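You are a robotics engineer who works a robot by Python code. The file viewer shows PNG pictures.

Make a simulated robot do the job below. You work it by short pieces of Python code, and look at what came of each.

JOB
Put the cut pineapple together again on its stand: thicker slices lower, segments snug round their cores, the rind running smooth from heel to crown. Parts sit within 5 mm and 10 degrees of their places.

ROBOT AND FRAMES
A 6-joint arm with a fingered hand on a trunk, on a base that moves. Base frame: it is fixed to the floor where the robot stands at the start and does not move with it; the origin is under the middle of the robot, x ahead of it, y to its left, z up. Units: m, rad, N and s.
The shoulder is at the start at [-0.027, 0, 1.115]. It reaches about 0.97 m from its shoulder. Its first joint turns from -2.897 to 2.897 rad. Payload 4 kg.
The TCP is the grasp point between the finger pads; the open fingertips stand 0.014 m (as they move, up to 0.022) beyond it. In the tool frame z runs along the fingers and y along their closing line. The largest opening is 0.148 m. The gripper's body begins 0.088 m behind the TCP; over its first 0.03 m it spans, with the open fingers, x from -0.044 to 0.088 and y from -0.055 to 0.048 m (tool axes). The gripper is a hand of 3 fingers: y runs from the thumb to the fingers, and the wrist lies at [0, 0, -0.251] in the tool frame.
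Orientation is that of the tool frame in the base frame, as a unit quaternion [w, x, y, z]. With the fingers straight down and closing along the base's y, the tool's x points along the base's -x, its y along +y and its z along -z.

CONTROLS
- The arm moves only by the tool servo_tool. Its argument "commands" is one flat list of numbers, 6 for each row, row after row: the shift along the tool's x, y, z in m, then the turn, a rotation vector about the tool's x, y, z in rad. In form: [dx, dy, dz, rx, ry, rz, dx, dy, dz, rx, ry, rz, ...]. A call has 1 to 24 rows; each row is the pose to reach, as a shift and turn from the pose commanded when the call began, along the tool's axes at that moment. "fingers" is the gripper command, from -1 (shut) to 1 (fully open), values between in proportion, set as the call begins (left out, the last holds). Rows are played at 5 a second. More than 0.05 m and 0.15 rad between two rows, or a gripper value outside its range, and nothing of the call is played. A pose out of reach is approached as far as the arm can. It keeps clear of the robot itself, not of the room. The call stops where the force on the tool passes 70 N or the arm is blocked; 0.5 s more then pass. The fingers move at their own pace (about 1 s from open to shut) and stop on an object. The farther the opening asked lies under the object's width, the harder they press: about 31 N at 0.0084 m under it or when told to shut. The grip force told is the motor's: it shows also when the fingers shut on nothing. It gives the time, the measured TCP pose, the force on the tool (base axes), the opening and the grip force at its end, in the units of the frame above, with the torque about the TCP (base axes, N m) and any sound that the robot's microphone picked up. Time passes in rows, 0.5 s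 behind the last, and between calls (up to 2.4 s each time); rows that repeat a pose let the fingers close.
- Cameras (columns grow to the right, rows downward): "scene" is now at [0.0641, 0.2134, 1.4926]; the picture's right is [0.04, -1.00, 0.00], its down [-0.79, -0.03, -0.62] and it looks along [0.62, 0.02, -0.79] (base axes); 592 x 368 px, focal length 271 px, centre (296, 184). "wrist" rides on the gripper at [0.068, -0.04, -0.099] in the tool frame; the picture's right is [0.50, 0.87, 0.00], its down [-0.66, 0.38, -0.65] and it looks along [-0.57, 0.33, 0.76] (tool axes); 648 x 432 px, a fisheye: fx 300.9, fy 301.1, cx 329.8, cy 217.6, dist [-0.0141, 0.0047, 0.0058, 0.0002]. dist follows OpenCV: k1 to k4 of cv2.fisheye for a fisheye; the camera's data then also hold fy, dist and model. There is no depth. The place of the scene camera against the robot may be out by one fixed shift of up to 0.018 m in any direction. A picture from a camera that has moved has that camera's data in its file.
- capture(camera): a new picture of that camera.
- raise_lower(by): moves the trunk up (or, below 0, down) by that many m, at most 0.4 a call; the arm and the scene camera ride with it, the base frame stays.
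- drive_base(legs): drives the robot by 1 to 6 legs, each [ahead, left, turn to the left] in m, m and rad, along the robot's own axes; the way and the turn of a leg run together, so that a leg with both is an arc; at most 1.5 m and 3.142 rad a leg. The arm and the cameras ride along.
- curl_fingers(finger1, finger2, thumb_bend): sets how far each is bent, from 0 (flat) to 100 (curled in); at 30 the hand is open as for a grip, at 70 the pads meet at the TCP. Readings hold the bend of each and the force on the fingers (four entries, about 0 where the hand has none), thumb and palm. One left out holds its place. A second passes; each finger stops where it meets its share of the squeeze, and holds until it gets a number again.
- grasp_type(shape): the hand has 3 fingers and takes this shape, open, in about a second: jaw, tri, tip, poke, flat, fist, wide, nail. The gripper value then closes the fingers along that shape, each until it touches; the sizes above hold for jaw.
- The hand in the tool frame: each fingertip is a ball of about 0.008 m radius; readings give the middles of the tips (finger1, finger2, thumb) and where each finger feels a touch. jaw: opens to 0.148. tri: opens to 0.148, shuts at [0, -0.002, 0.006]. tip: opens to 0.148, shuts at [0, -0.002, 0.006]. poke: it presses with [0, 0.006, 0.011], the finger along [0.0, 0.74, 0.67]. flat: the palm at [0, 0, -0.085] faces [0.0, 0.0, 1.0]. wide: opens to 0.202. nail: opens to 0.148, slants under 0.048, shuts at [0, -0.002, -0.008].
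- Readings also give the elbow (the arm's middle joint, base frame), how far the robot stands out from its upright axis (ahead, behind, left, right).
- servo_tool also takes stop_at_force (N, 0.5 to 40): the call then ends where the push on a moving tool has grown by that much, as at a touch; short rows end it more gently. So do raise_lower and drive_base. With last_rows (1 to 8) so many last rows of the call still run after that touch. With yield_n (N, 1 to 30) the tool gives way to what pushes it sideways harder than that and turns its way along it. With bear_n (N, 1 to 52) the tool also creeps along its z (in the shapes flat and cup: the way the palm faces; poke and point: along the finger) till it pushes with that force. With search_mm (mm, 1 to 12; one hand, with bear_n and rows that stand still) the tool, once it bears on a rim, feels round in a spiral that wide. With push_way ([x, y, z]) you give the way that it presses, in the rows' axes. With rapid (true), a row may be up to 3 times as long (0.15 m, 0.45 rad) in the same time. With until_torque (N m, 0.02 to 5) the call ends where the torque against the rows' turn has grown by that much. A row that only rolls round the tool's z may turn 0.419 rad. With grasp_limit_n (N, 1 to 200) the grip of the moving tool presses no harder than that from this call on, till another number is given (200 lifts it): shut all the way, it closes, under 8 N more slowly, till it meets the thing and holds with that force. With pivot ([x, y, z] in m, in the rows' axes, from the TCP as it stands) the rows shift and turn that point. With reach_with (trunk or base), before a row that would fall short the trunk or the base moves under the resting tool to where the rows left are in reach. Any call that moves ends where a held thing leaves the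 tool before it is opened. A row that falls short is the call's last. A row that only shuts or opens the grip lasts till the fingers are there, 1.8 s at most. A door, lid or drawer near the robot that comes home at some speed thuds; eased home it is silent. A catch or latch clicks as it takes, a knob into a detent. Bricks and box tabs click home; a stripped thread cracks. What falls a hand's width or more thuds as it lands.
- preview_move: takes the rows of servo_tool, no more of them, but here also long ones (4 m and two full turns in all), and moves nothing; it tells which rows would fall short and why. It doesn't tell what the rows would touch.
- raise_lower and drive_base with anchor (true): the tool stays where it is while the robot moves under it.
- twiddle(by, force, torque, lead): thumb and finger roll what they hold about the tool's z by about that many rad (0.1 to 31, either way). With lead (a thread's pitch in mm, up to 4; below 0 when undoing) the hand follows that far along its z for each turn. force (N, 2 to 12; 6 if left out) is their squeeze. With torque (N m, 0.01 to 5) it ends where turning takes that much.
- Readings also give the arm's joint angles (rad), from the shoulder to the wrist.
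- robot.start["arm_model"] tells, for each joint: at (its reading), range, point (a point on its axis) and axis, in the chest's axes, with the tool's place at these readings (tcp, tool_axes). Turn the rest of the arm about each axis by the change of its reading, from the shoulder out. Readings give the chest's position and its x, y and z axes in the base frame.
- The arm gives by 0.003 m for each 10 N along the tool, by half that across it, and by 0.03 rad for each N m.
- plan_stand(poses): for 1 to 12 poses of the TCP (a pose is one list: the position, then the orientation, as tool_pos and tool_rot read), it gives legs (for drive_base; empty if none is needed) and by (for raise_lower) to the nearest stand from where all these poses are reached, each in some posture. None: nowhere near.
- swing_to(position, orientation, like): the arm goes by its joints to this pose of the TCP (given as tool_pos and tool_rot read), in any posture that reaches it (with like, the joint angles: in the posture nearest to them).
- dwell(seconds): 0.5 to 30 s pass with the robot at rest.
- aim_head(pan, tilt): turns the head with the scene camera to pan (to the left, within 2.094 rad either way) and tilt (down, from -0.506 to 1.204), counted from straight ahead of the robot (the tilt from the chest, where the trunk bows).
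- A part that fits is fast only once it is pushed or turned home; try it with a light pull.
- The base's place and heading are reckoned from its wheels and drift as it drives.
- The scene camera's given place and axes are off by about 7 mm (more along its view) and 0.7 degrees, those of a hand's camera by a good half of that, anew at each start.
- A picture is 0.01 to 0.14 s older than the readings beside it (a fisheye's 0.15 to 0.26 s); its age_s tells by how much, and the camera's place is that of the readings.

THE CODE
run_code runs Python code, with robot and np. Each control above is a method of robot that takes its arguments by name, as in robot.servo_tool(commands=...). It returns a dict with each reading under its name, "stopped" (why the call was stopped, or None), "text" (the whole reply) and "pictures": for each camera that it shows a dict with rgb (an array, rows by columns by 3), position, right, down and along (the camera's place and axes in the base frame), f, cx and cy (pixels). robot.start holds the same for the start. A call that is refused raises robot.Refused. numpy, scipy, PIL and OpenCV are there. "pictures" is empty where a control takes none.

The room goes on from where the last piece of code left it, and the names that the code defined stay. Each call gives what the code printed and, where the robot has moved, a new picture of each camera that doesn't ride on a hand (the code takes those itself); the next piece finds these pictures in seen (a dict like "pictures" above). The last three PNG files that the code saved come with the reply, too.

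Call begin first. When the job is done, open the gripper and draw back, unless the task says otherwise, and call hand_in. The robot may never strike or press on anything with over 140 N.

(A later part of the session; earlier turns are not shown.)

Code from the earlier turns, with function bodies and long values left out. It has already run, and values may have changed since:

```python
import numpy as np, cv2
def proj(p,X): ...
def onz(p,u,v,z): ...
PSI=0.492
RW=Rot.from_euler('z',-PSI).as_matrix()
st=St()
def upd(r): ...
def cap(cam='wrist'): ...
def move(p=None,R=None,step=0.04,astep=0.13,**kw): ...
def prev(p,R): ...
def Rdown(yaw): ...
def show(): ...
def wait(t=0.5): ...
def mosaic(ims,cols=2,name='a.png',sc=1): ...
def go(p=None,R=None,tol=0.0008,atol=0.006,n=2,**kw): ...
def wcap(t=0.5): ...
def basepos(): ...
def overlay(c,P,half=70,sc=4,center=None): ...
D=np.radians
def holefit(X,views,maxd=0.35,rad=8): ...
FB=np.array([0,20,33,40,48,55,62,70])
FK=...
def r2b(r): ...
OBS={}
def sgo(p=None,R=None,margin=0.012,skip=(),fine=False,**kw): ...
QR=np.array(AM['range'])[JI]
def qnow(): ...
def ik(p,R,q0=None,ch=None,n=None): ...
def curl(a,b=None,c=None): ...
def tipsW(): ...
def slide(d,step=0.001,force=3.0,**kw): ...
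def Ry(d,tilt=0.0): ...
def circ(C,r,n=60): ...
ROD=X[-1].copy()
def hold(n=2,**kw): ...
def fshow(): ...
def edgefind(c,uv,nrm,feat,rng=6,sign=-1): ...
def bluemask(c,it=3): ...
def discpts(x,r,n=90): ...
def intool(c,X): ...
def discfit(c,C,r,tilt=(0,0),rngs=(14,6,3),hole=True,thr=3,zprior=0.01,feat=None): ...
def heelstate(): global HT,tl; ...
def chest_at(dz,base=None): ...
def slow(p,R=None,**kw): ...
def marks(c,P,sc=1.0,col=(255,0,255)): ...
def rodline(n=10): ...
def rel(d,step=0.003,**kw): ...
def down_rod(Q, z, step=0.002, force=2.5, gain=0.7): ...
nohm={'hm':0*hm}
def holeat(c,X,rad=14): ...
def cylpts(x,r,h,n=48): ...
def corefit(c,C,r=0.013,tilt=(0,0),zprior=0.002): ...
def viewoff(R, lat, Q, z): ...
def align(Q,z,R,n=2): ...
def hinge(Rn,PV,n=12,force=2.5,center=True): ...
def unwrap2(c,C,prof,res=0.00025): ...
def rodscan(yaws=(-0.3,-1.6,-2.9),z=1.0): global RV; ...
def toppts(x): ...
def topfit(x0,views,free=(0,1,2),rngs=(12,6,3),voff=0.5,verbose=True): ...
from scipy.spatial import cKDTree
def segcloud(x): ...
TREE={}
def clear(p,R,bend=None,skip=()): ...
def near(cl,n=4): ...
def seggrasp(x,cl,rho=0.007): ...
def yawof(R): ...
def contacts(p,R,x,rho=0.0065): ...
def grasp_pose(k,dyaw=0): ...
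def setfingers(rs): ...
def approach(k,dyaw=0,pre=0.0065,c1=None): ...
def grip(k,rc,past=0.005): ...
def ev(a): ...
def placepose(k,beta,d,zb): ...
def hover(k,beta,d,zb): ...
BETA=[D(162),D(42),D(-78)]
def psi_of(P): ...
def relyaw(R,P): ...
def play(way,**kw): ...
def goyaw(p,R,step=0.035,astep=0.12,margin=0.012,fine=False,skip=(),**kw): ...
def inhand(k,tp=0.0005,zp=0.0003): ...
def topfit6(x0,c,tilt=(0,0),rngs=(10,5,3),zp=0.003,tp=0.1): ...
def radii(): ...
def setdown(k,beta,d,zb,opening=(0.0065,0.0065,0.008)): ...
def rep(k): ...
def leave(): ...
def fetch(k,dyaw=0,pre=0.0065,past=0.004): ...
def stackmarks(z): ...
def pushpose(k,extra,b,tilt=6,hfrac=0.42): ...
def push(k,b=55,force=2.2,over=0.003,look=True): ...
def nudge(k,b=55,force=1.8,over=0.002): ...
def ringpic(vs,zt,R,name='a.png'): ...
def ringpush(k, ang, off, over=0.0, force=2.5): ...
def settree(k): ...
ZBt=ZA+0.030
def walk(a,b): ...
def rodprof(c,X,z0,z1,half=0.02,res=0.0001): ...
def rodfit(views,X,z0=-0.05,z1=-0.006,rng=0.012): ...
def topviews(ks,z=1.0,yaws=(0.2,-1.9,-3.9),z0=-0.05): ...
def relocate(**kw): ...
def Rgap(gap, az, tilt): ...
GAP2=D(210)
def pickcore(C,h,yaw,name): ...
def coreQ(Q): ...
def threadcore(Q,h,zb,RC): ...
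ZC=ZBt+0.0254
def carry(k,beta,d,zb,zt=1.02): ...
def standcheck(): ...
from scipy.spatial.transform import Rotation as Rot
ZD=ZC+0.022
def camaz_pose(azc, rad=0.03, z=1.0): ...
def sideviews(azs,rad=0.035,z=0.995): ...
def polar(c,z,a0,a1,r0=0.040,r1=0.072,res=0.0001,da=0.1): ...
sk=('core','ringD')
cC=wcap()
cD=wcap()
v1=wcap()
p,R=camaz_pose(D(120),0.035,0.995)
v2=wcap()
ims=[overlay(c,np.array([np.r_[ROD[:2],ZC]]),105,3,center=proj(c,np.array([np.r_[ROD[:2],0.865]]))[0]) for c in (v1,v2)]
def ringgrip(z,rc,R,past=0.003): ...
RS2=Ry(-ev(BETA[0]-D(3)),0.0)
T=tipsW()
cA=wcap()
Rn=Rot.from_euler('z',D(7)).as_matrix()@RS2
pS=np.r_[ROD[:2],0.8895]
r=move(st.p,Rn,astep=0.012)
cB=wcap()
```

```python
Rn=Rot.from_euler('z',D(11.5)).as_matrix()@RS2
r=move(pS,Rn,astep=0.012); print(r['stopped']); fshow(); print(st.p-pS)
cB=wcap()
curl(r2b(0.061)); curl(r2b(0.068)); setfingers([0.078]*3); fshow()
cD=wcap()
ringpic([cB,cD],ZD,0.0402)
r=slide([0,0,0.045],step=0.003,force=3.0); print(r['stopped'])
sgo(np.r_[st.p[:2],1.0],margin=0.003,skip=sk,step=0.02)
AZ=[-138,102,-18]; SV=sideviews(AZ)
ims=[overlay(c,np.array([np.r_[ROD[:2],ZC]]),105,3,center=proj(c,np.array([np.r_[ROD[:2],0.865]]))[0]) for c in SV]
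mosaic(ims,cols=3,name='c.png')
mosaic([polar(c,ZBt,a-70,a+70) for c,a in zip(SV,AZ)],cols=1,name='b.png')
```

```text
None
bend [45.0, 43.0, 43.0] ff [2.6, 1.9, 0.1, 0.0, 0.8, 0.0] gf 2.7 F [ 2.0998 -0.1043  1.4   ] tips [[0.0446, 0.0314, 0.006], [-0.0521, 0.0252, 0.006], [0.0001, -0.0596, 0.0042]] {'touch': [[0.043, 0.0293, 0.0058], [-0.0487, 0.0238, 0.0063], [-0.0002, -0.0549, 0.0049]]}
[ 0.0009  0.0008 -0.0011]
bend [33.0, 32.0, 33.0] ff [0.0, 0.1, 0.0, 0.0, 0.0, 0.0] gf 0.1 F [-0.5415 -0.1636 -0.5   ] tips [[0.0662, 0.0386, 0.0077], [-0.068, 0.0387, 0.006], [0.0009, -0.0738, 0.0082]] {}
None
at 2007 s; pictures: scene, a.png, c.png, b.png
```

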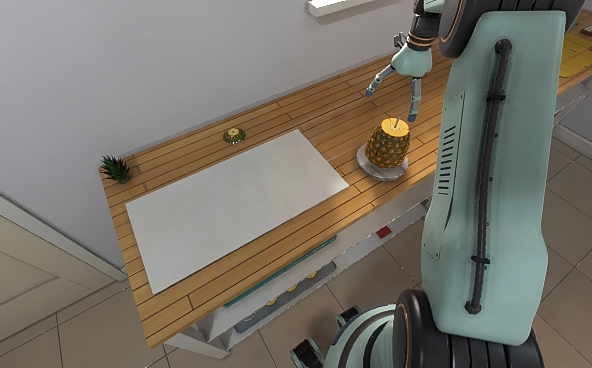

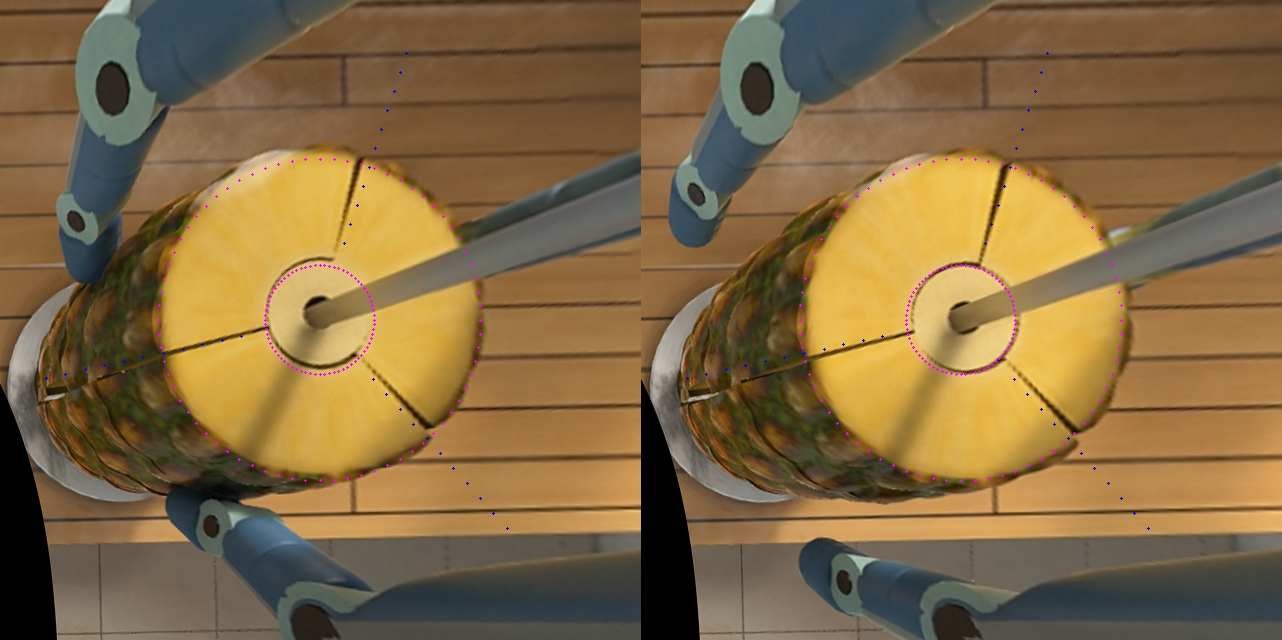

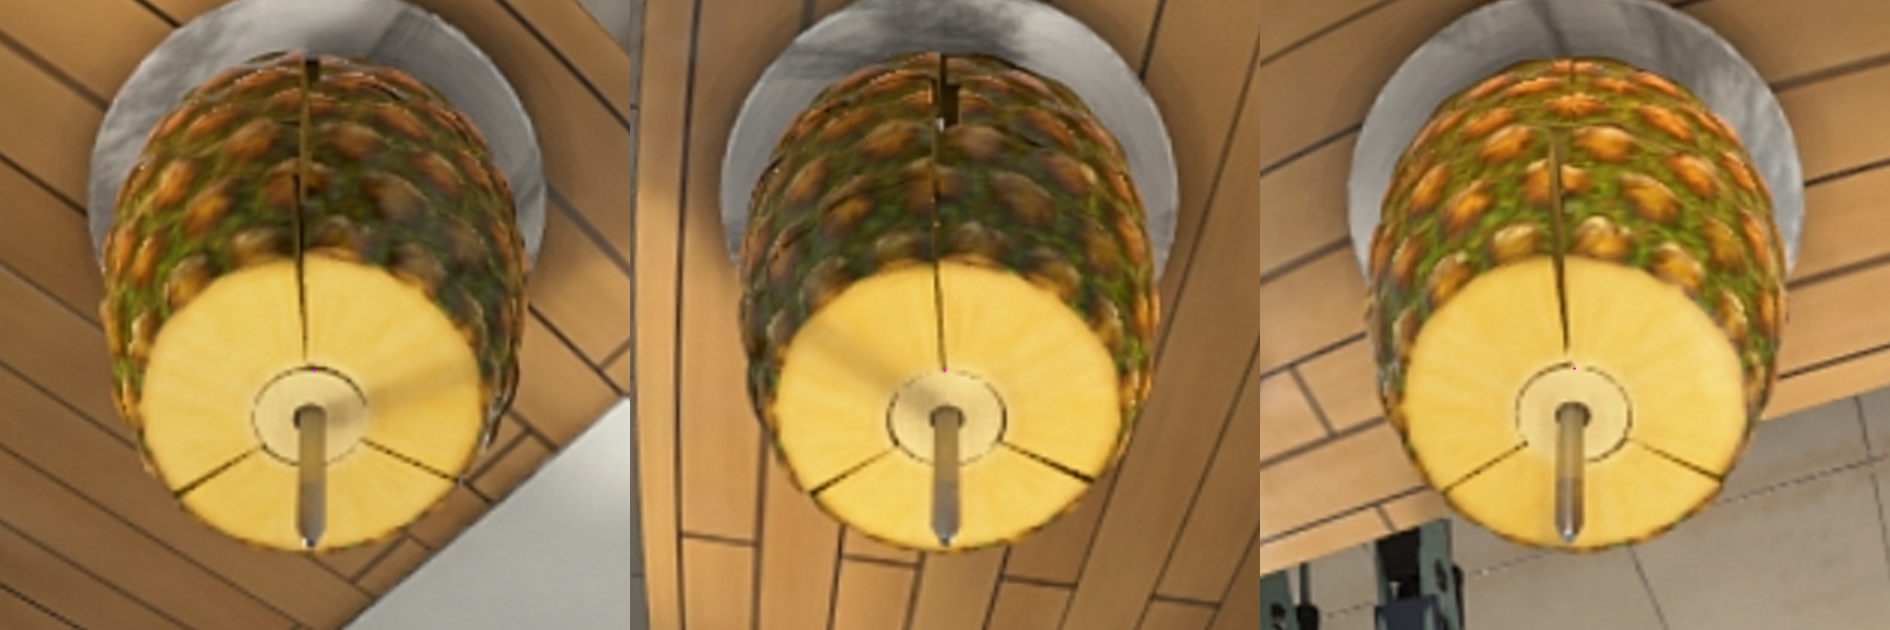

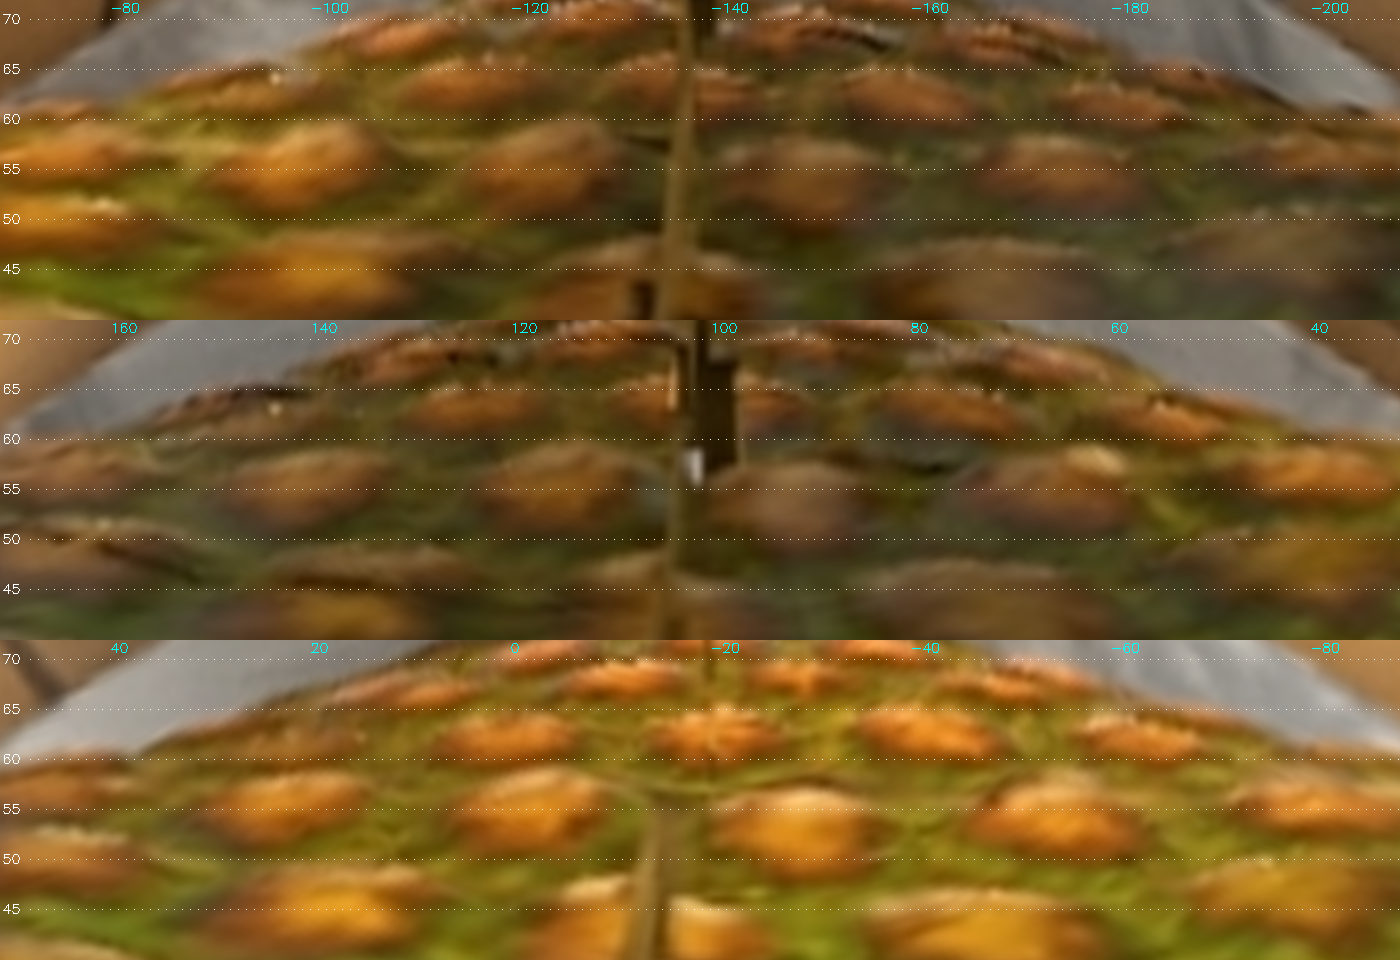

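```python
for j in (10,3,7,5,9,12): TREE.pop('s%d'%j,None)
print(st.r['stands out'],st.r['trunk travel left (down, up)'],st.r['robot x, y, heading'],basepos())
CAP=np.array([0.9858,0.0077,0.781])
print(prev(np.r_[CAP[:2],0.776],Rdown(-1.57)))
print(PSI, RW)
```

```text
[0.541, 0.286, 0.355, 0.504] [-0.263, 0.054] [0.1581, 0.1303, 0.496] [0.2009 0.0402 0.004 ]
would fall short: row 1 (row 1: the arm is stretched; short by 0.163 m and 0.716 rad; no clear posture reaches the last pose from here; it does with the base 0.2 m ahead and 0.0 to the left; with reach_with the robot looks for a place from which the rows are in reach)
fingertips at the last pose, as now bent (base frame): [[0.868, 0.553, 0.77], [0.933, 0.431, 0.77], [0.795, 0.435, 0.77]]
0.492 [[ 0.8814  0.4724  0.    ]
 [-0.4724  0.8814 -0.    ]
 [-0.      0.      1.    ]]
at 2007 s; pictures: scene
```

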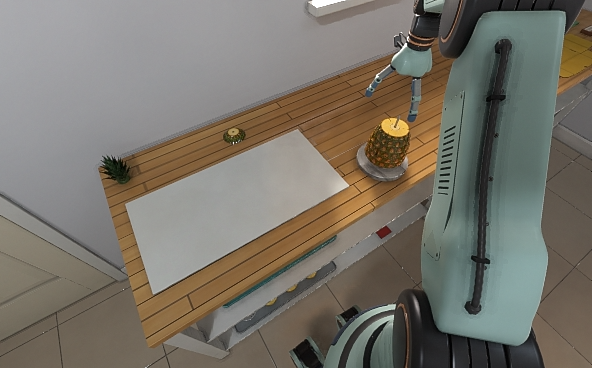

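```python
leave()
goyaw(np.array([0.72,-0.18,1.02]),Rdown(-1.57+psi_of(np.array([0.72,-0.18,0]))))
azc=np.arctan2(CAP[1]-0.04,CAP[0]-0.175); RP=Rgap(GAP2,azc,D(30)); print(np.degrees(relyaw(RP,CAP)))
goyaw(np.array([0.80,-0.02,0.95]),Rgap(GAP2,azc,D(10)))
r=upd(robot.raise_lower(by=-0.16,anchor=True)); print(r['stopped'],r['chest position'],st.p)
for p,R in [(np.array([0.90,0.01,0.83]),Rgap(GAP2,azc,D(30))),(np.array([0.97,0.01,0.84]),Rgap(GAP2,azc,D(30))),(np.array([0.90,0.01,0.83]),Rgap(D(-30),azc,D(35))),(np.array([0.90,0.01,0.83]),Rgap(D(90),azc,D(35)))]:
    print(np.degrees(relyaw(R,p)).round(),ik(p,R),near(clear(p,R)), p+R@[0.068,-0.04,-0.099])
```

```text
-153.65934193758756
None [0.1062, 0.0996, 0.9615] [ 0.8001 -0.0195  0.9509]
-154.0 (array([0.0439, 0.5655, 1.3378, 0.016 , 0.4999, 1.0384]), 0.0, array([2.76, 1.49, 1.2 , 2.82, 0.94, 1.96]), 0.5) [('board', 31.8), ('table', 36.8), ('cap', 74.1), ('wall', 106.1)] [0.8869 0.0792 0.9352]
-154.0 (array([0.0398, 0.78  , 0.8884, 0.0073, 0.7347, 1.0501]), 0.0, array([2.76, 1.28, 0.85, 2.82, 0.9 , 1.95]), 0.73) [('wall', 36.1), ('cap', 43.8), ('table', 46.8), ('board', 126.6)] [0.9569 0.0792 0.9452]
-25.0 (array([ 0.0437,  0.5335,  1.4374,  0.0208,  0.3451, -1.0606]), 0.0, array([2.76, 1.53, 1.12, 2.65, 0.87, 1.94]), 0.35) [('board', 29.2), ('table', 34.2), ('cap', 80.2), ('wall', 109.4)] [0.7787 0.0142 0.8658]
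90.0 (array([0.0438, 0.5335, 1.4373, 0.0209, 0.3451, 3.128 ]), 0.0, array([ 2.72,  1.53,  1.12,  2.57,  0.87, -0.13]), 0.35) [('board', 29.2), ('table', 34.2), ('cap', 80.2), ('wall', 109.4)] [ 0.8733 -0.057   0.934 ]
at 2017 s; pictures: scene
```

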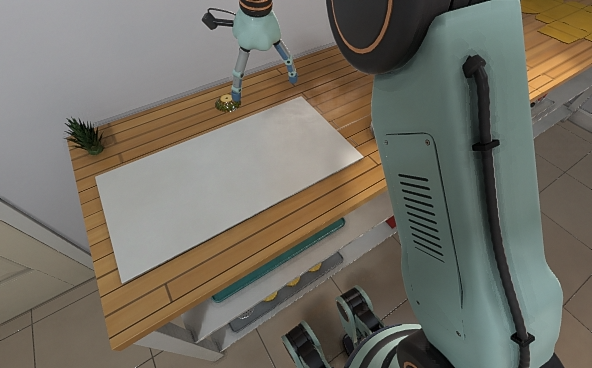

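```python
CV=[]
RA=Rgap(D(-30),azc,D(48)); pA=np.array([0.94,0.01,0.828]); print(ik(pA,RA),near(clear(pA,RA)))
goyaw(np.array([0.92,0.01,0.90]),Rgap(D(-30),azc,D(30))); CV.append(wcap())
sgo(pA,RA,step=0.02,astep=0.08); CV.append(wcap())
sgo(np.array([0.92,0.01,0.90]),Rgap(D(-30),azc,D(30)),step=0.02,astep=0.08)
goyaw(np.array([0.96,0.01,0.85]),RP); CV.append(wcap())
ims=[overlay(c,np.r_[circ(np.r_[CAP[:2],0.761],0.0402),circ(np.r_[CAP[:2],0.781],0.018)] if 'circ' in globals() else CAP[None],95,5) for c in CV]
mosaic(ims,cols=2)
```

```text
(array([ 0.0399,  0.5852,  1.4686,  0.0579,  0.0352, -1.0957]), 0.0002, array([2.76, 1.47, 1.08, 2.23, 0.87, 1.91]), 0.04) [('table', 26.2), ('board', 38.4), ('cap', 47.9), ('wall', 80.4)]
Traceback (most recent call last):
  File "code134", line 7, in <module>
    goyaw(np.array([0.96,0.01,0.85]),RP); CV.append(wcap())
    ~~~~~^^^^^^^^^^^^^^^^^^^^^^^^^^^^^^^
  File "code64", line 26, in goyaw
    r=play(way,**kw)
  File "code64", line 14, in play
    if not t.startswith('every row'): raise RuntimeError(t[:250])
                                      ^^^^^^^^^^^^^^^^^^^^^^^^^^^
RuntimeError: would fall short: row 13, 14, 15, 16 (row 13: the arm is stretched; short by 0.003 m and 0.087 rad; another posture of the arm reaches the last pose; with reach_with the robot looks for a place from which the rows are in reach)
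fingertips at the last
at 2025 s; pictures: scene
```

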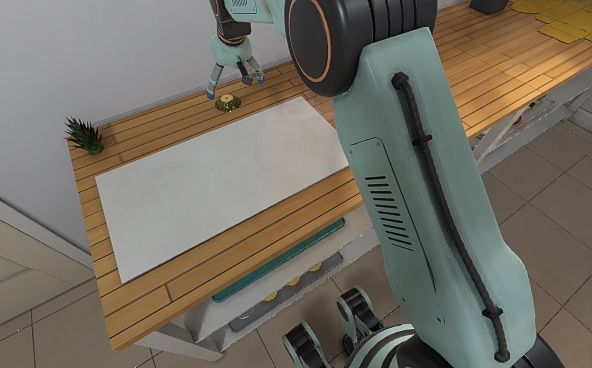

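```python
show(); print(ik(np.array([0.96,0.01,0.86]),RP))
sgo(np.array([0.92,0.01,0.90]),RP); sgo(np.array([0.96,0.01,0.85]),RP,step=0.02); CV.append(wcap())
ims=[overlay(c,np.r_[circ(np.r_[CAP[:2],0.761],0.0402),circ(np.r_[CAP[:2],0.781],0.018)],95,5) for c in CV]
mosaic(ims,cols=2)
```

```text
p [0.9217 0.0086 0.9002] z-axis [ 0.5012 -0.0141 -0.8652] y-axis [0.4631 0.849  0.2545] F [0.4534 0.2108 0.3   ] w 0.1238 gf 0.1 bend [31.0, 31.0, 31.0] q [0.047, 0.555, 0.0, 1.148, 0.019, 0.7, -1.056]
(array([0.0406, 0.7229, 0.9418, 0.008 , 0.7383, 1.049 ]), 0.0, array([2.82, 1.34, 0.91, 2.84, 1.27, 1.95]), 0.7)
at 2031 s; pictures: scene, a.png
```

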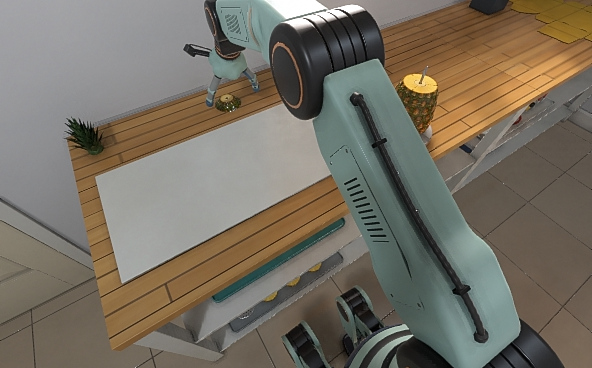

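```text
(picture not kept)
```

```python
X=np.array([0.9845,0.0165,0.781])
X,e=holefit(X,[c|nohm for c in CV],0.3,14); print(X,e)
def frustum(C,Rb=0.041,Rt_=0.0207,h=0.020,R=np.eye(3)):
    return np.r_[circ([0,0,0],Rt_,40),circ([0,0,-h],Rb,60)]@R.T+C
ims=[overlay(c,np.r_[frustum(X),circ(X-[0,0,0.01],0.031)],85,5) for c in CV]
mosaic(ims,cols=2)
```

```text
[0.9855 0.0169 0.7798] [array([-0.,  0.]), array([-0., -0.])]
at 2031 s; pictures: a.png
```

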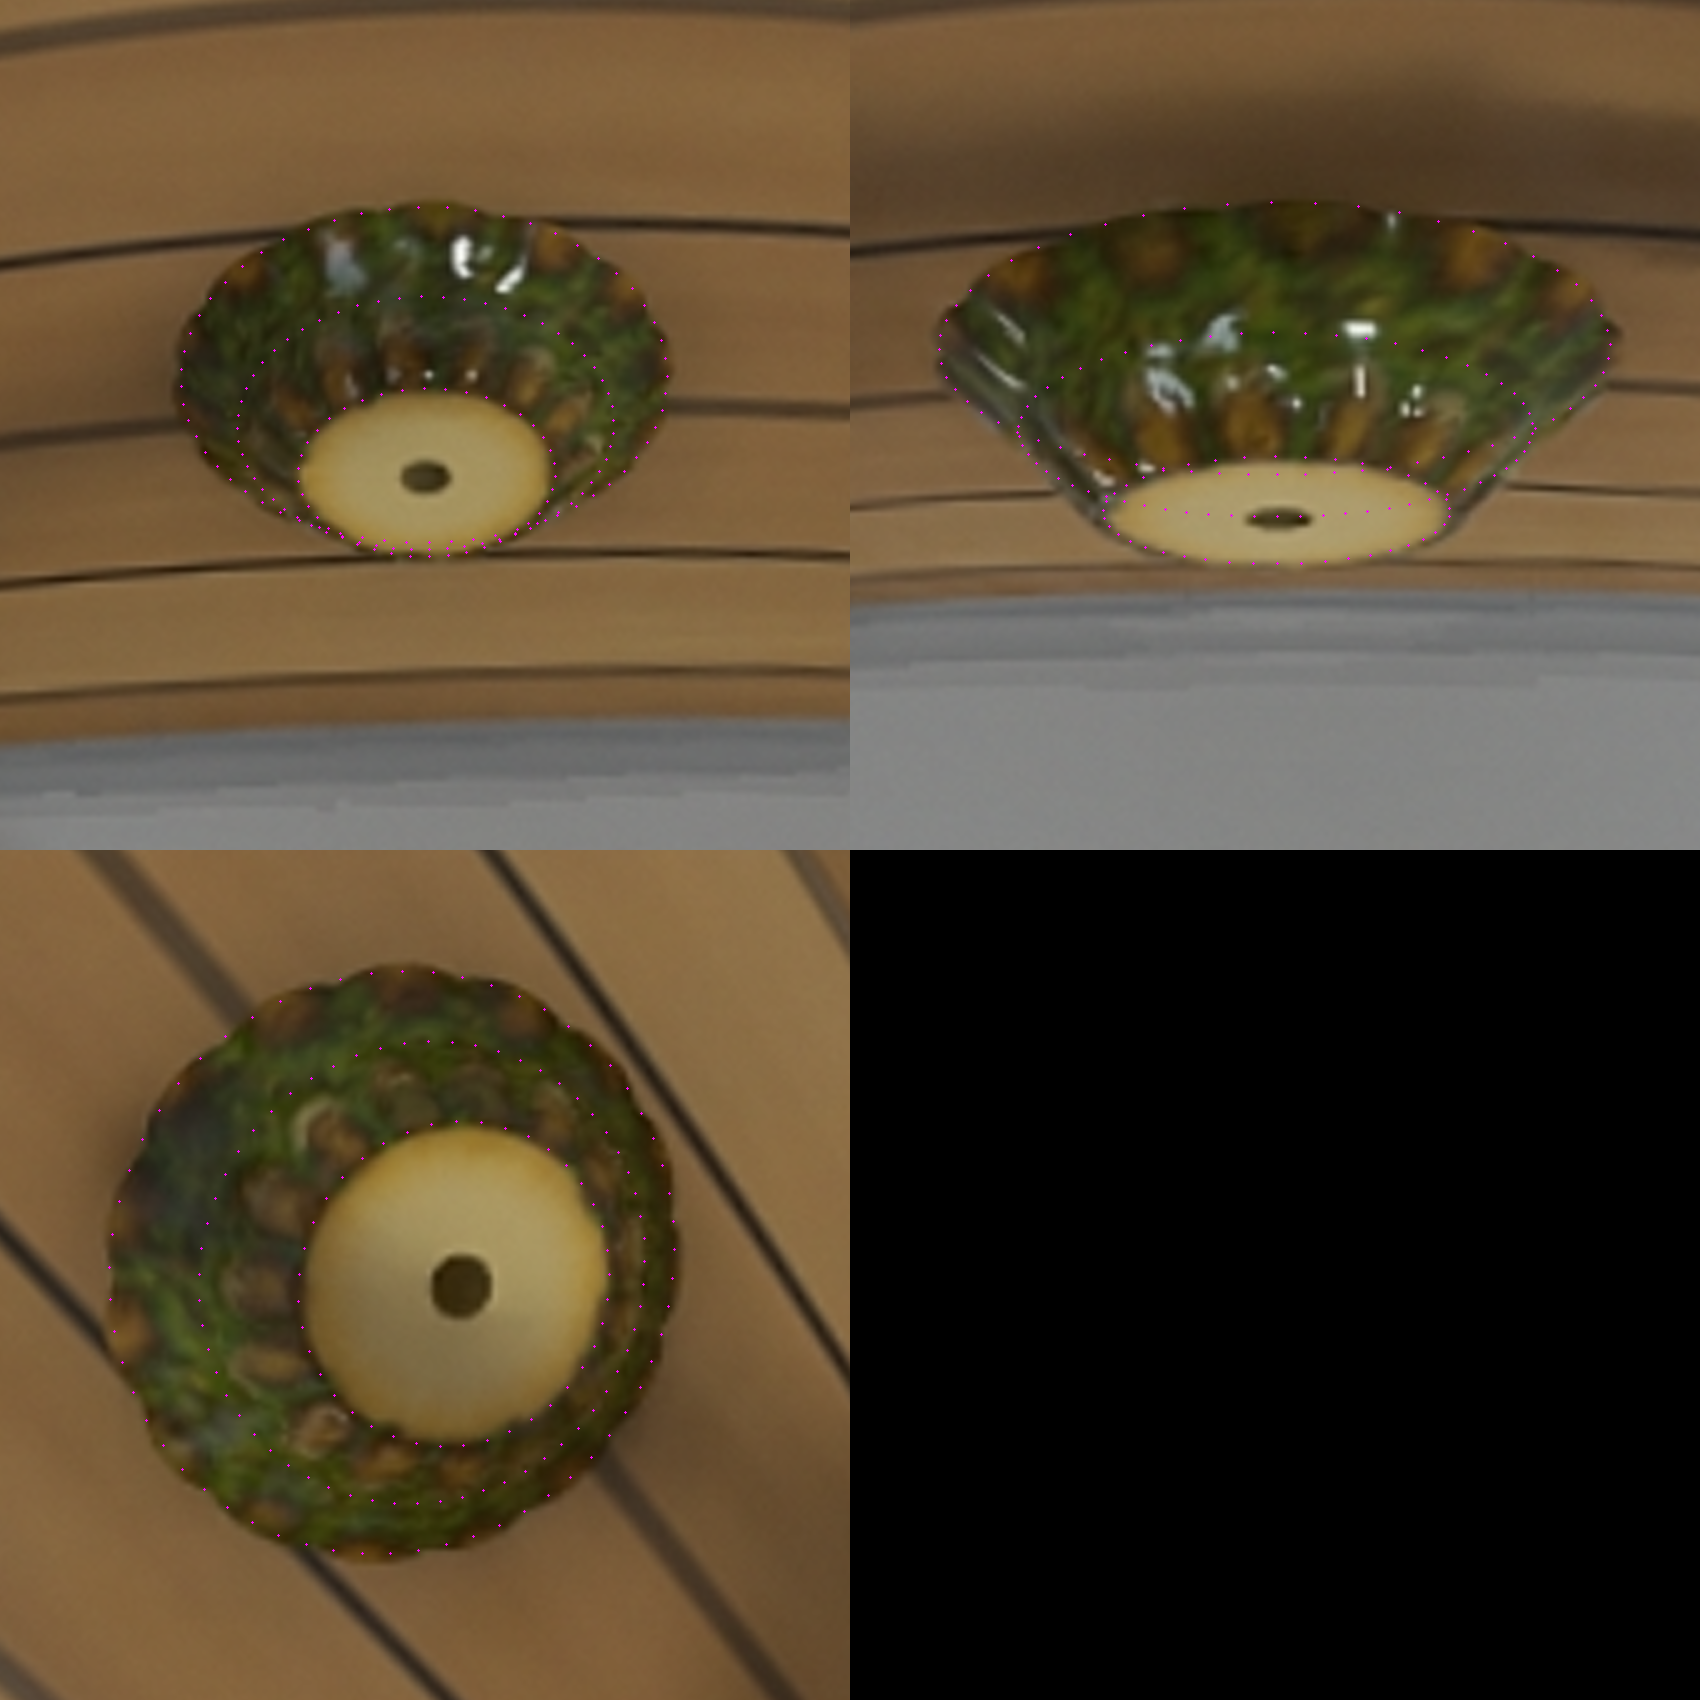

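```python
CAP=np.array([0.9855,0.0169,0.781])
def conecloud(C,R=np.eye(3)):
    P=[circ([0,0,-h],0.0205+h*1.01,int(300*(0.5+h*25))) for h in np.arange(0,0.0201,0.0008)]+[circ([0,0,0],r,100) for r in np.arange(0.004,0.0205,0.001)]
    return np.concatenate(P)@R.T+C
OBS.pop('cap'); TREE['cap']=cKDTree(conecloud(CAP))
azc=np.arctan2(CAP[1]-0.035,CAP[0]-0.16); RP=Rgap(GAP2,azc,D(30))
rc=0.0435; PV=np.array([-0.866*rc/2,-0.5*rc/2,0.006]); PG=np.r_[CAP[:2],0.761+0.0128]-RP@PV
bo=[54,r2b(0.0505),r2b(0.0505)]; print(bo,PG,ik(PG,RP),near(clear(PG,RP,bend=bo)))
curl(*bo); print(radii())
sgo(PG+[0,0,0.03],RP,step=0.015,fine=True,margin=0.005)
c=wcap(); Cn=holeat(c,CAP); print(Cn); T=tipsW(); print(T, (T[1]+T[2])/2)
mosaic([overlay(c,frustum(Cn),130,3)],cols=1)
```

```text
[54, 47.027027027027025, 47.027027027027025] [1.0013 0.0166 0.7899] (array([0.0311, 0.9798, 0.6308, 0.0112, 0.7924, 1.0385]), 0.0001, array([2.83, 1.08, 0.6 , 2.85, 1.21, 1.96]), 0.73) [('cap', 2.1), ('table', 3.0), ('wall', 39.8), ('board', 169.7)]
[0.0519 0.0629 0.068 ]
[0.9842 0.0177 0.781 ]
[[ 1.0366  0.0171  0.8339]
 [ 0.9802 -0.0264  0.8014]
 [ 0.9825  0.0617  0.803 ]] [0.9814 0.0177 0.8022]
at 2035 s; pictures: scene, a.png
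```

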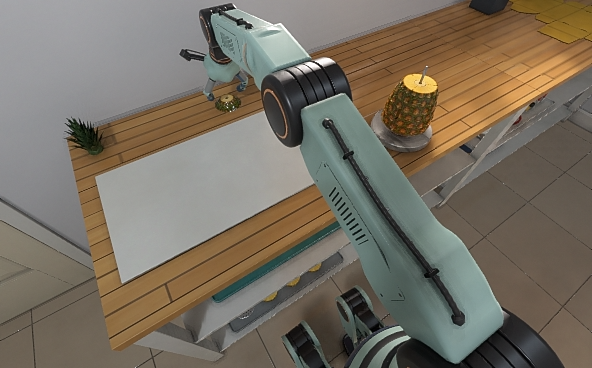

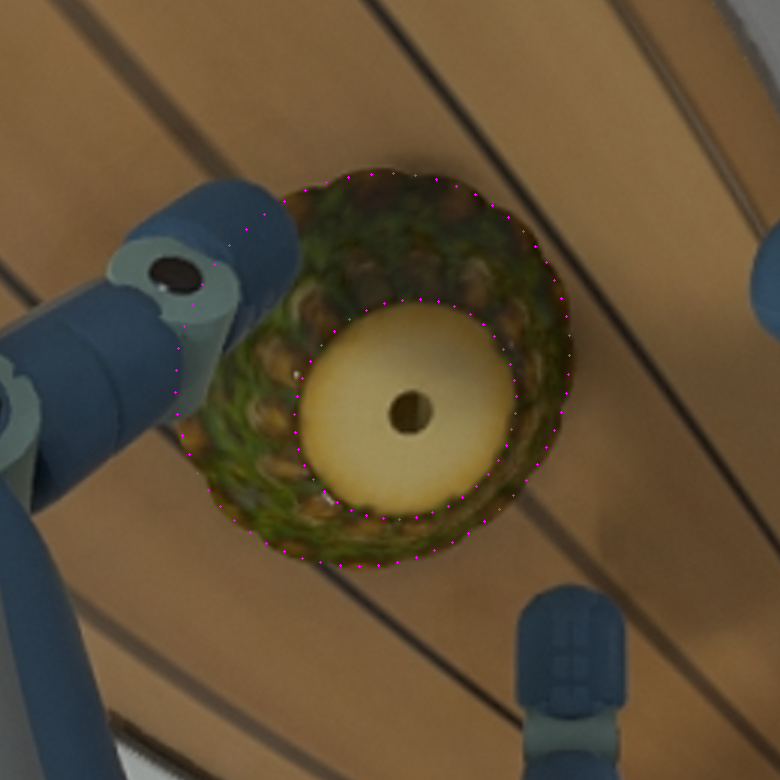

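```python
CAP=np.array([0.9845,0.0175,0.781]); TREE['cap']=cKDTree(conecloud(CAP))
PG=np.r_[CAP[:2],0.761+0.0128]-RP@PV
r=slide(PG-st.p,step=0.0015,force=2.5,grasp_limit_n=30); print(r['stopped'])
go(PG,RP); F0=np.array(wait(1.0)['mean force']); print('F0',F0); print(tipsW())
def pin(rr):
    upd(robot.curl_fingers(finger2=float(r2b(rr)),thumb_bend=float(r2b(rr)))); m=np.array(wait(1.0)['mean force'])-F0
    T=tipsW(); ff=st.r['finger forces']; print('ask',rr,'radii',radii()[1:],'ff',ff[1],ff[4],'F',(RW@m).round(2),'tips z',T[1:,2],'rad',np.linalg.norm(T[1:,:2]-CAP[:2],axis=1),'mid',(T[1]+T[2])[:2]/2)
    t=st.r.get('touch')
    if t:
        for i in (1,2):
            if t[i] is not None: v=st.R@(np.array(t[i])-st.r['fingertips'][i]); print('    touch dir',i,(v*1000).round(1))
for rr in (0.046,0.042,0.039): pin(rr)
c0=wcap(); Cn=holeat(c0,CAP); print(Cn)
mosaic([overlay(c0,frustum(Cn),150,3)],cols=1)
```

```text
None
F0 [ 0.27 -0.13 -0.46]
[[ 1.0369  0.0163  0.8023]
 [ 0.9805 -0.0271  0.7698]
 [ 0.9828  0.061   0.7714]]
ask 0.046 radii [0.0474 0.0466] ff 0.2 0.1 F [-0.3   0.01  0.55] tips z [0.7721 0.772 ] rad [0.0418 0.0399] mid [0.9832 0.0166]
    touch dir 1 [  0.7   1.6 -10.1]
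ask 0.042 radii [0.0424 0.0411] ff 4.2 3.4 F [ 0.44 -0.34  4.06] tips z [0.7742 0.7746] rad [0.0368 0.0354] mid [0.9849 0.0168]
    touch dir 1 [ 2.   2.  -9.1]
    touch dir 2 [-1.6 -1.3 -7.5]
ask 0.039 radii [0.0368 0.0375] ff 6.1 5.5 F [-0.18 -0.35  5.67] tips z [0.7787 0.778 ] rad [0.0332 0.0324] mid [0.9878 0.0171]
    touch dir 1 [ 2.6  2.6 -9.9]
    touch dir 2 [-1.1 -0.7 -9.8]
[0.9878 0.0189 0.781 ]
at 2049 s; pictures: scene, a.png
```

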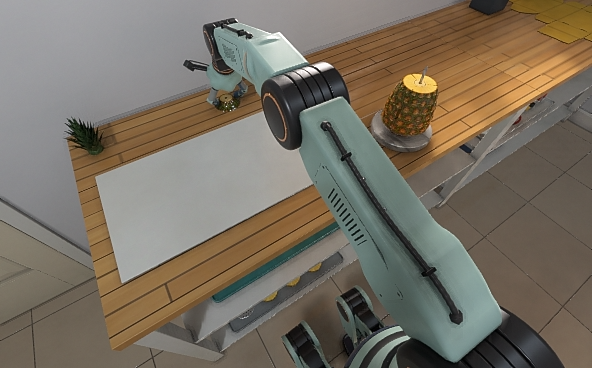

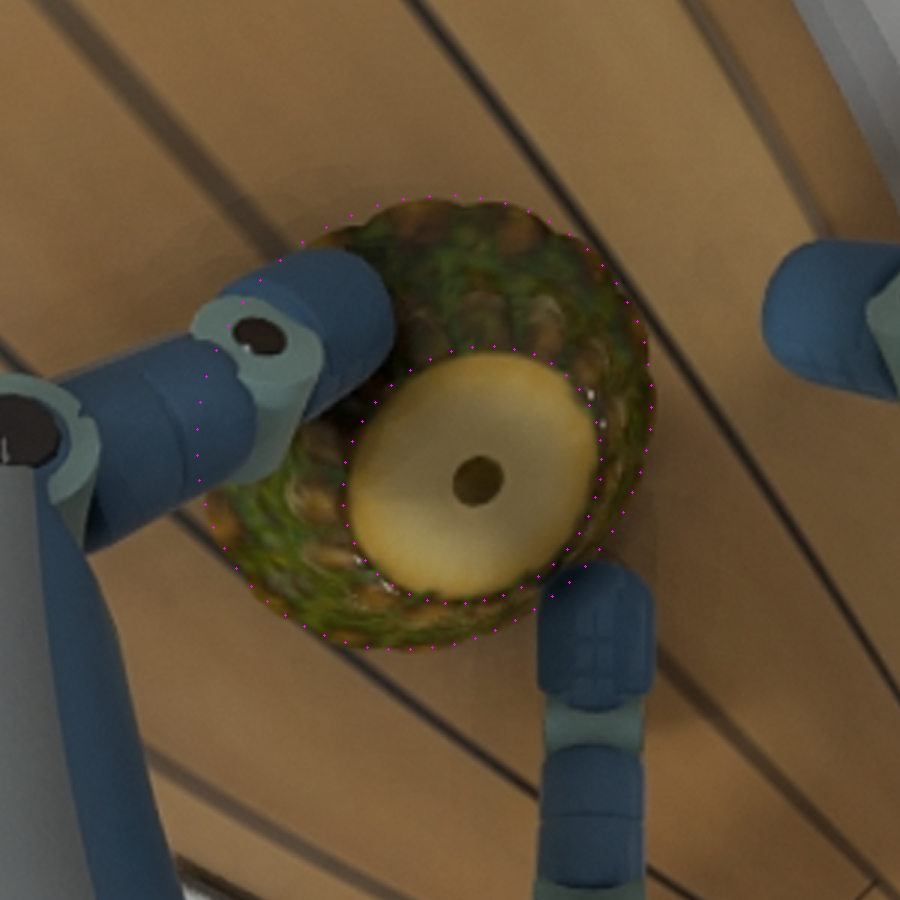

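```python
for i in range(5):
    r=rel([0,0,0.0012]); m=np.array(wait(0.6)['mean force'])-F0; T=tipsW(); ff=st.r['finger forces']
    print(i,'z',st.p[2].round(4),'ff',ff[1],ff[4],'gf',st.r['gripper_force'],'F',(RW@m).round(2),'ratio',round(m[2]/max(ff[1]+ff[4],0.1),2),'tips z',T[1:,2],'sep',np.linalg.norm(T[1]-T[2]).round(4))
c0=wcap(); Cn=holeat(c0,CAP); print(Cn)
mosaic([overlay(c0,frustum(Cn),150,3)],cols=1)
```

```text
0 z 0.7939 ff 5.3 4.5 gf 5.0 F [ 0.6  -0.42  4.38] ratio 0.45 tips z [0.7814 0.7802] sep 0.0636
1 z 0.7941 ff 5.3 3.5 gf 4.5 F [-0.41 -0.81  4.74] ratio 0.54 tips z [0.7809 0.7803] sep 0.0621
2 z 0.7939 ff 0.5 0.5 gf 0.6 F [-0.1   0.55  0.84] ratio 0.84 tips z [0.777  0.7789] sep 0.0701
3 z 0.794 ff 0.0 0.0 gf 0.0 F [-0.27 -0.07  0.71] ratio 7.1 tips z [0.7781 0.7782] sep 0.0705
4 z 0.7962 ff 0.1 0.0 gf 0.1 F [0.   0.28 0.63] ratio 6.3 tips z [0.7817 0.781 ] sep 0.0682
[0.9878 0.0184 0.781 ]
at 2055 s; pictures: scene, a.png
```

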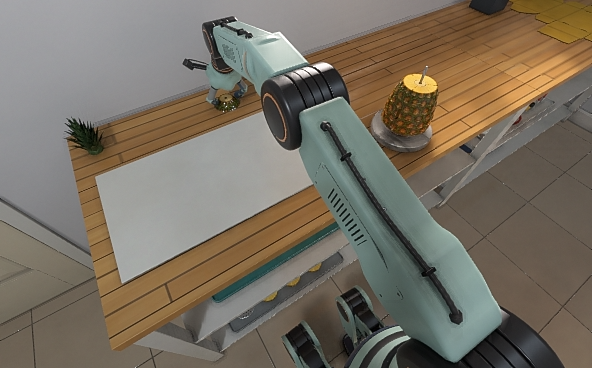

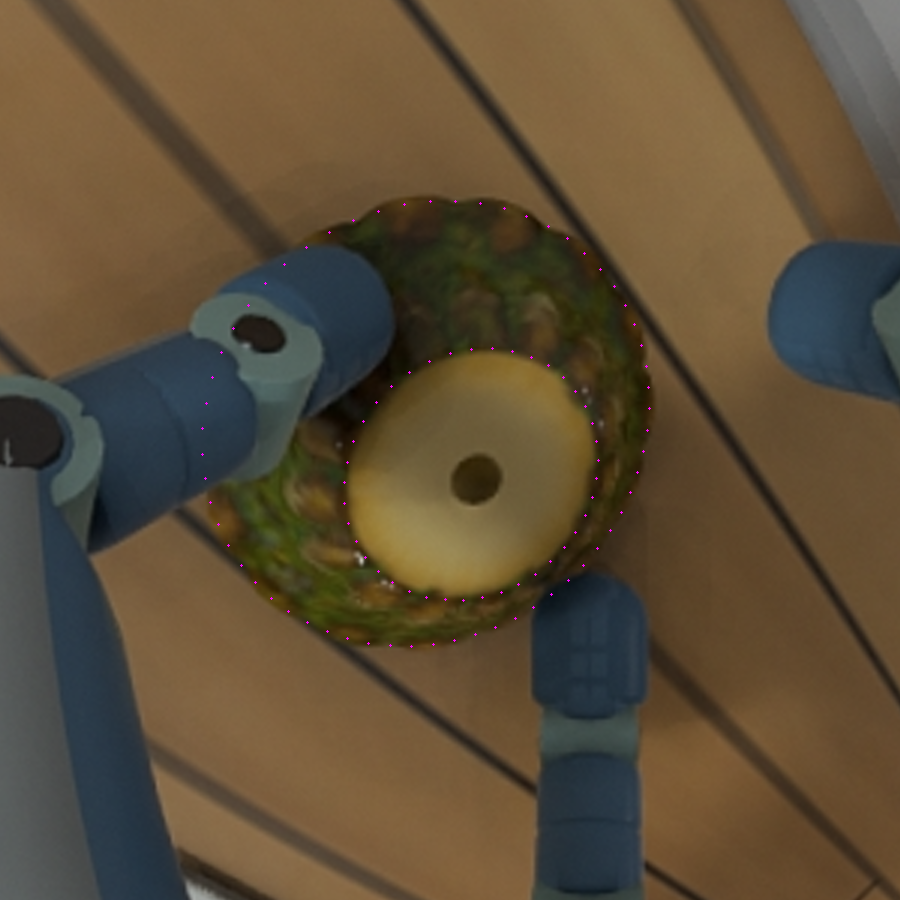

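```python
CAP=np.array([0.9878,0.0184,0.781]); TREE['cap']=cKDTree(conecloud(CAP))
curl(54,r2b(0.05),r2b(0.05)); move(st.p+[-0.005,0,0.04],step=0.008)
goyaw(np.array([0.80,0.03,0.96]),Rgap(GAP2,azc,D(12)))
r=upd(robot.raise_lower(by=0.16,anchor=True)); print(r['stopped'],r['chest position'],st.p)
goyaw(np.array([0.62,0.16,1.02]),Rdown(-2.3))
print(FB); print(FK)
HP=[]
for pan,tilt in [(-0.75,0.75),(-1.35,0.95)]:
    upd(robot.aim_head(pan=pan,tilt=tilt)); wait(0.5); HP.append(cap('scene'))
mosaic([c['rgb'] for c in HP],cols=1,sc=2.4)
```

```text
None [0.1108, 0.1019, 1.1163] [0.7985 0.0312 0.9577]
[ 0 20 33 40 48 55 62 70]
[[ 0.072  -0.05    0.1    -0.028   0.112  -0.013 ]
 [ 0.068  -0.046   0.088  -0.019   0.093   0.    ]
 [ 0.068  -0.046   0.076  -0.014   0.0765  0.006 ]
 [ 0.069  -0.047   0.065  -0.014   0.0635  0.006 ]
 [ 0.066  -0.045   0.053  -0.014   0.0487  0.006 ]
 [ 0.06   -0.042   0.044  -0.013   0.0357  0.006 ]
 [ 0.053  -0.039   0.033  -0.012   0.0228  0.006 ]
 [ 0.044  -0.036   0.02   -0.01    0.008   0.006 ]]
at 2068 s; pictures: scene, a.png
```

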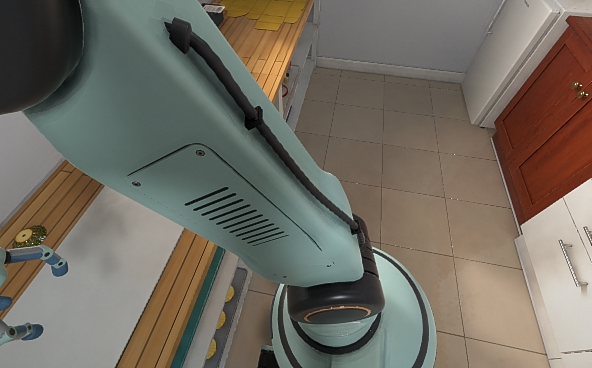

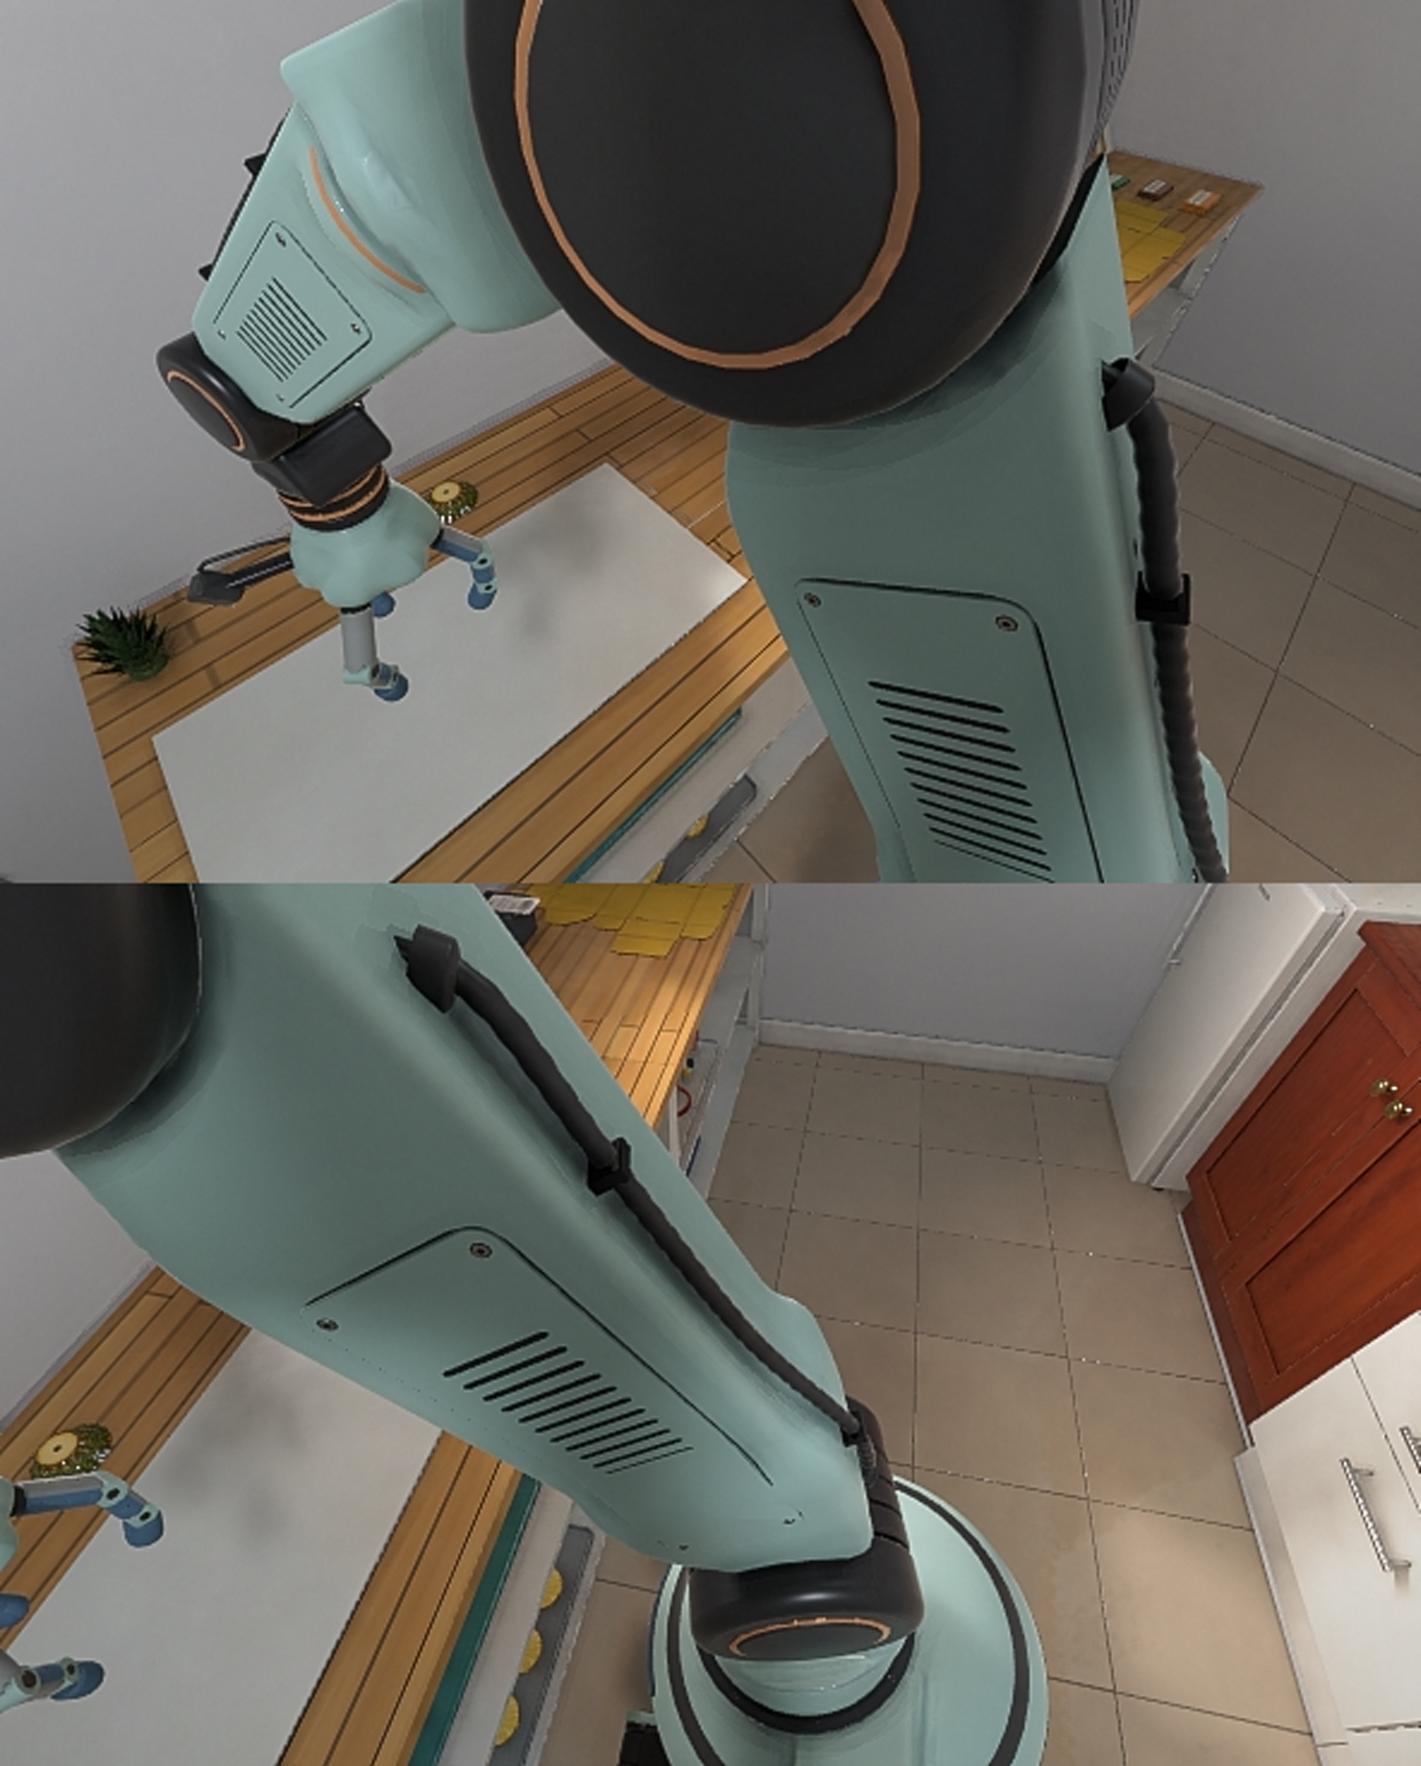

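```python
c=HP[1]
for nm,(u,v) in dict(cab1=(1237,1455),cab2=(1183,1215),cab3=(1310,1745),fridge=(1135,1180),wallR=(930,1060),leg=(710,1190)).items():
    print(nm,onz(c,u/2.4,(v-883)/2.4,0.0))
print(QR)
print(robot.start['arm_model'])
```

```text
cab1 [-0.915  -0.7815  0.    ]
cab2 [-0.94   -1.6331  0.    ]
cab3 [-0.9114 -0.166   0.    ]
fridge [-0.8144 -1.7718  0.    ]
wallR [-0.1242 -2.326   0.    ]
leg [ 0.5576 -1.4059  0.    ]
[[-2.8623  2.8623]
 [-1.4661  2.0595]
 [ 0.0349  2.5656]
 [-2.8623  2.8623]
 [-2.0071  2.0071]
 [-3.002   3.002 ]]
{'at': [0.21485, 0.16127, 0.0, 1.97693, 0.03962, 0.86481, -1.80938], 'range': [[-2.86234, 2.86234], [-1.46608, 2.05949], [0.0, 0.0], [0.03491, 2.56563], [-2.86234, 2.86234], [-2.00713, 2.00713], [-3.00197, 3.00197]], 'point': [[0.03, 0.0, -0.1675], [0.03, 0.0, 0.0], [0.0476, -0.0038, 0.1109], [0.1254, -0.0208, 0.3634], [0.2365, -0.0451, 0.336], [0.4301, -0.0873, 0.2097], [0.44, -0.0873, 0.1404]], 'axis': [[0.0, 0.0, -1.0], [0.2132, 0.977, 0.0], [0.0, 0.0, 0.0], [0.2132, 0.977, 0.0], [0.8239, -0.1798, -0.5375], [0.2339, 0.9717, 0.0334], [0.1416, 0.0, -0.9899]], 'slides': [False, False, False, False, False, False, False], 'tcp': [0.4656, -0.0873, -0.0384], 'tool_axes': [[-0.9899, 0.0, -0.1416], [0.0, 1.0, 0.0], [0.1416, 0.0, -0.9899]]}
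at 2068 s; pictures: none, as the robot has not moved
```

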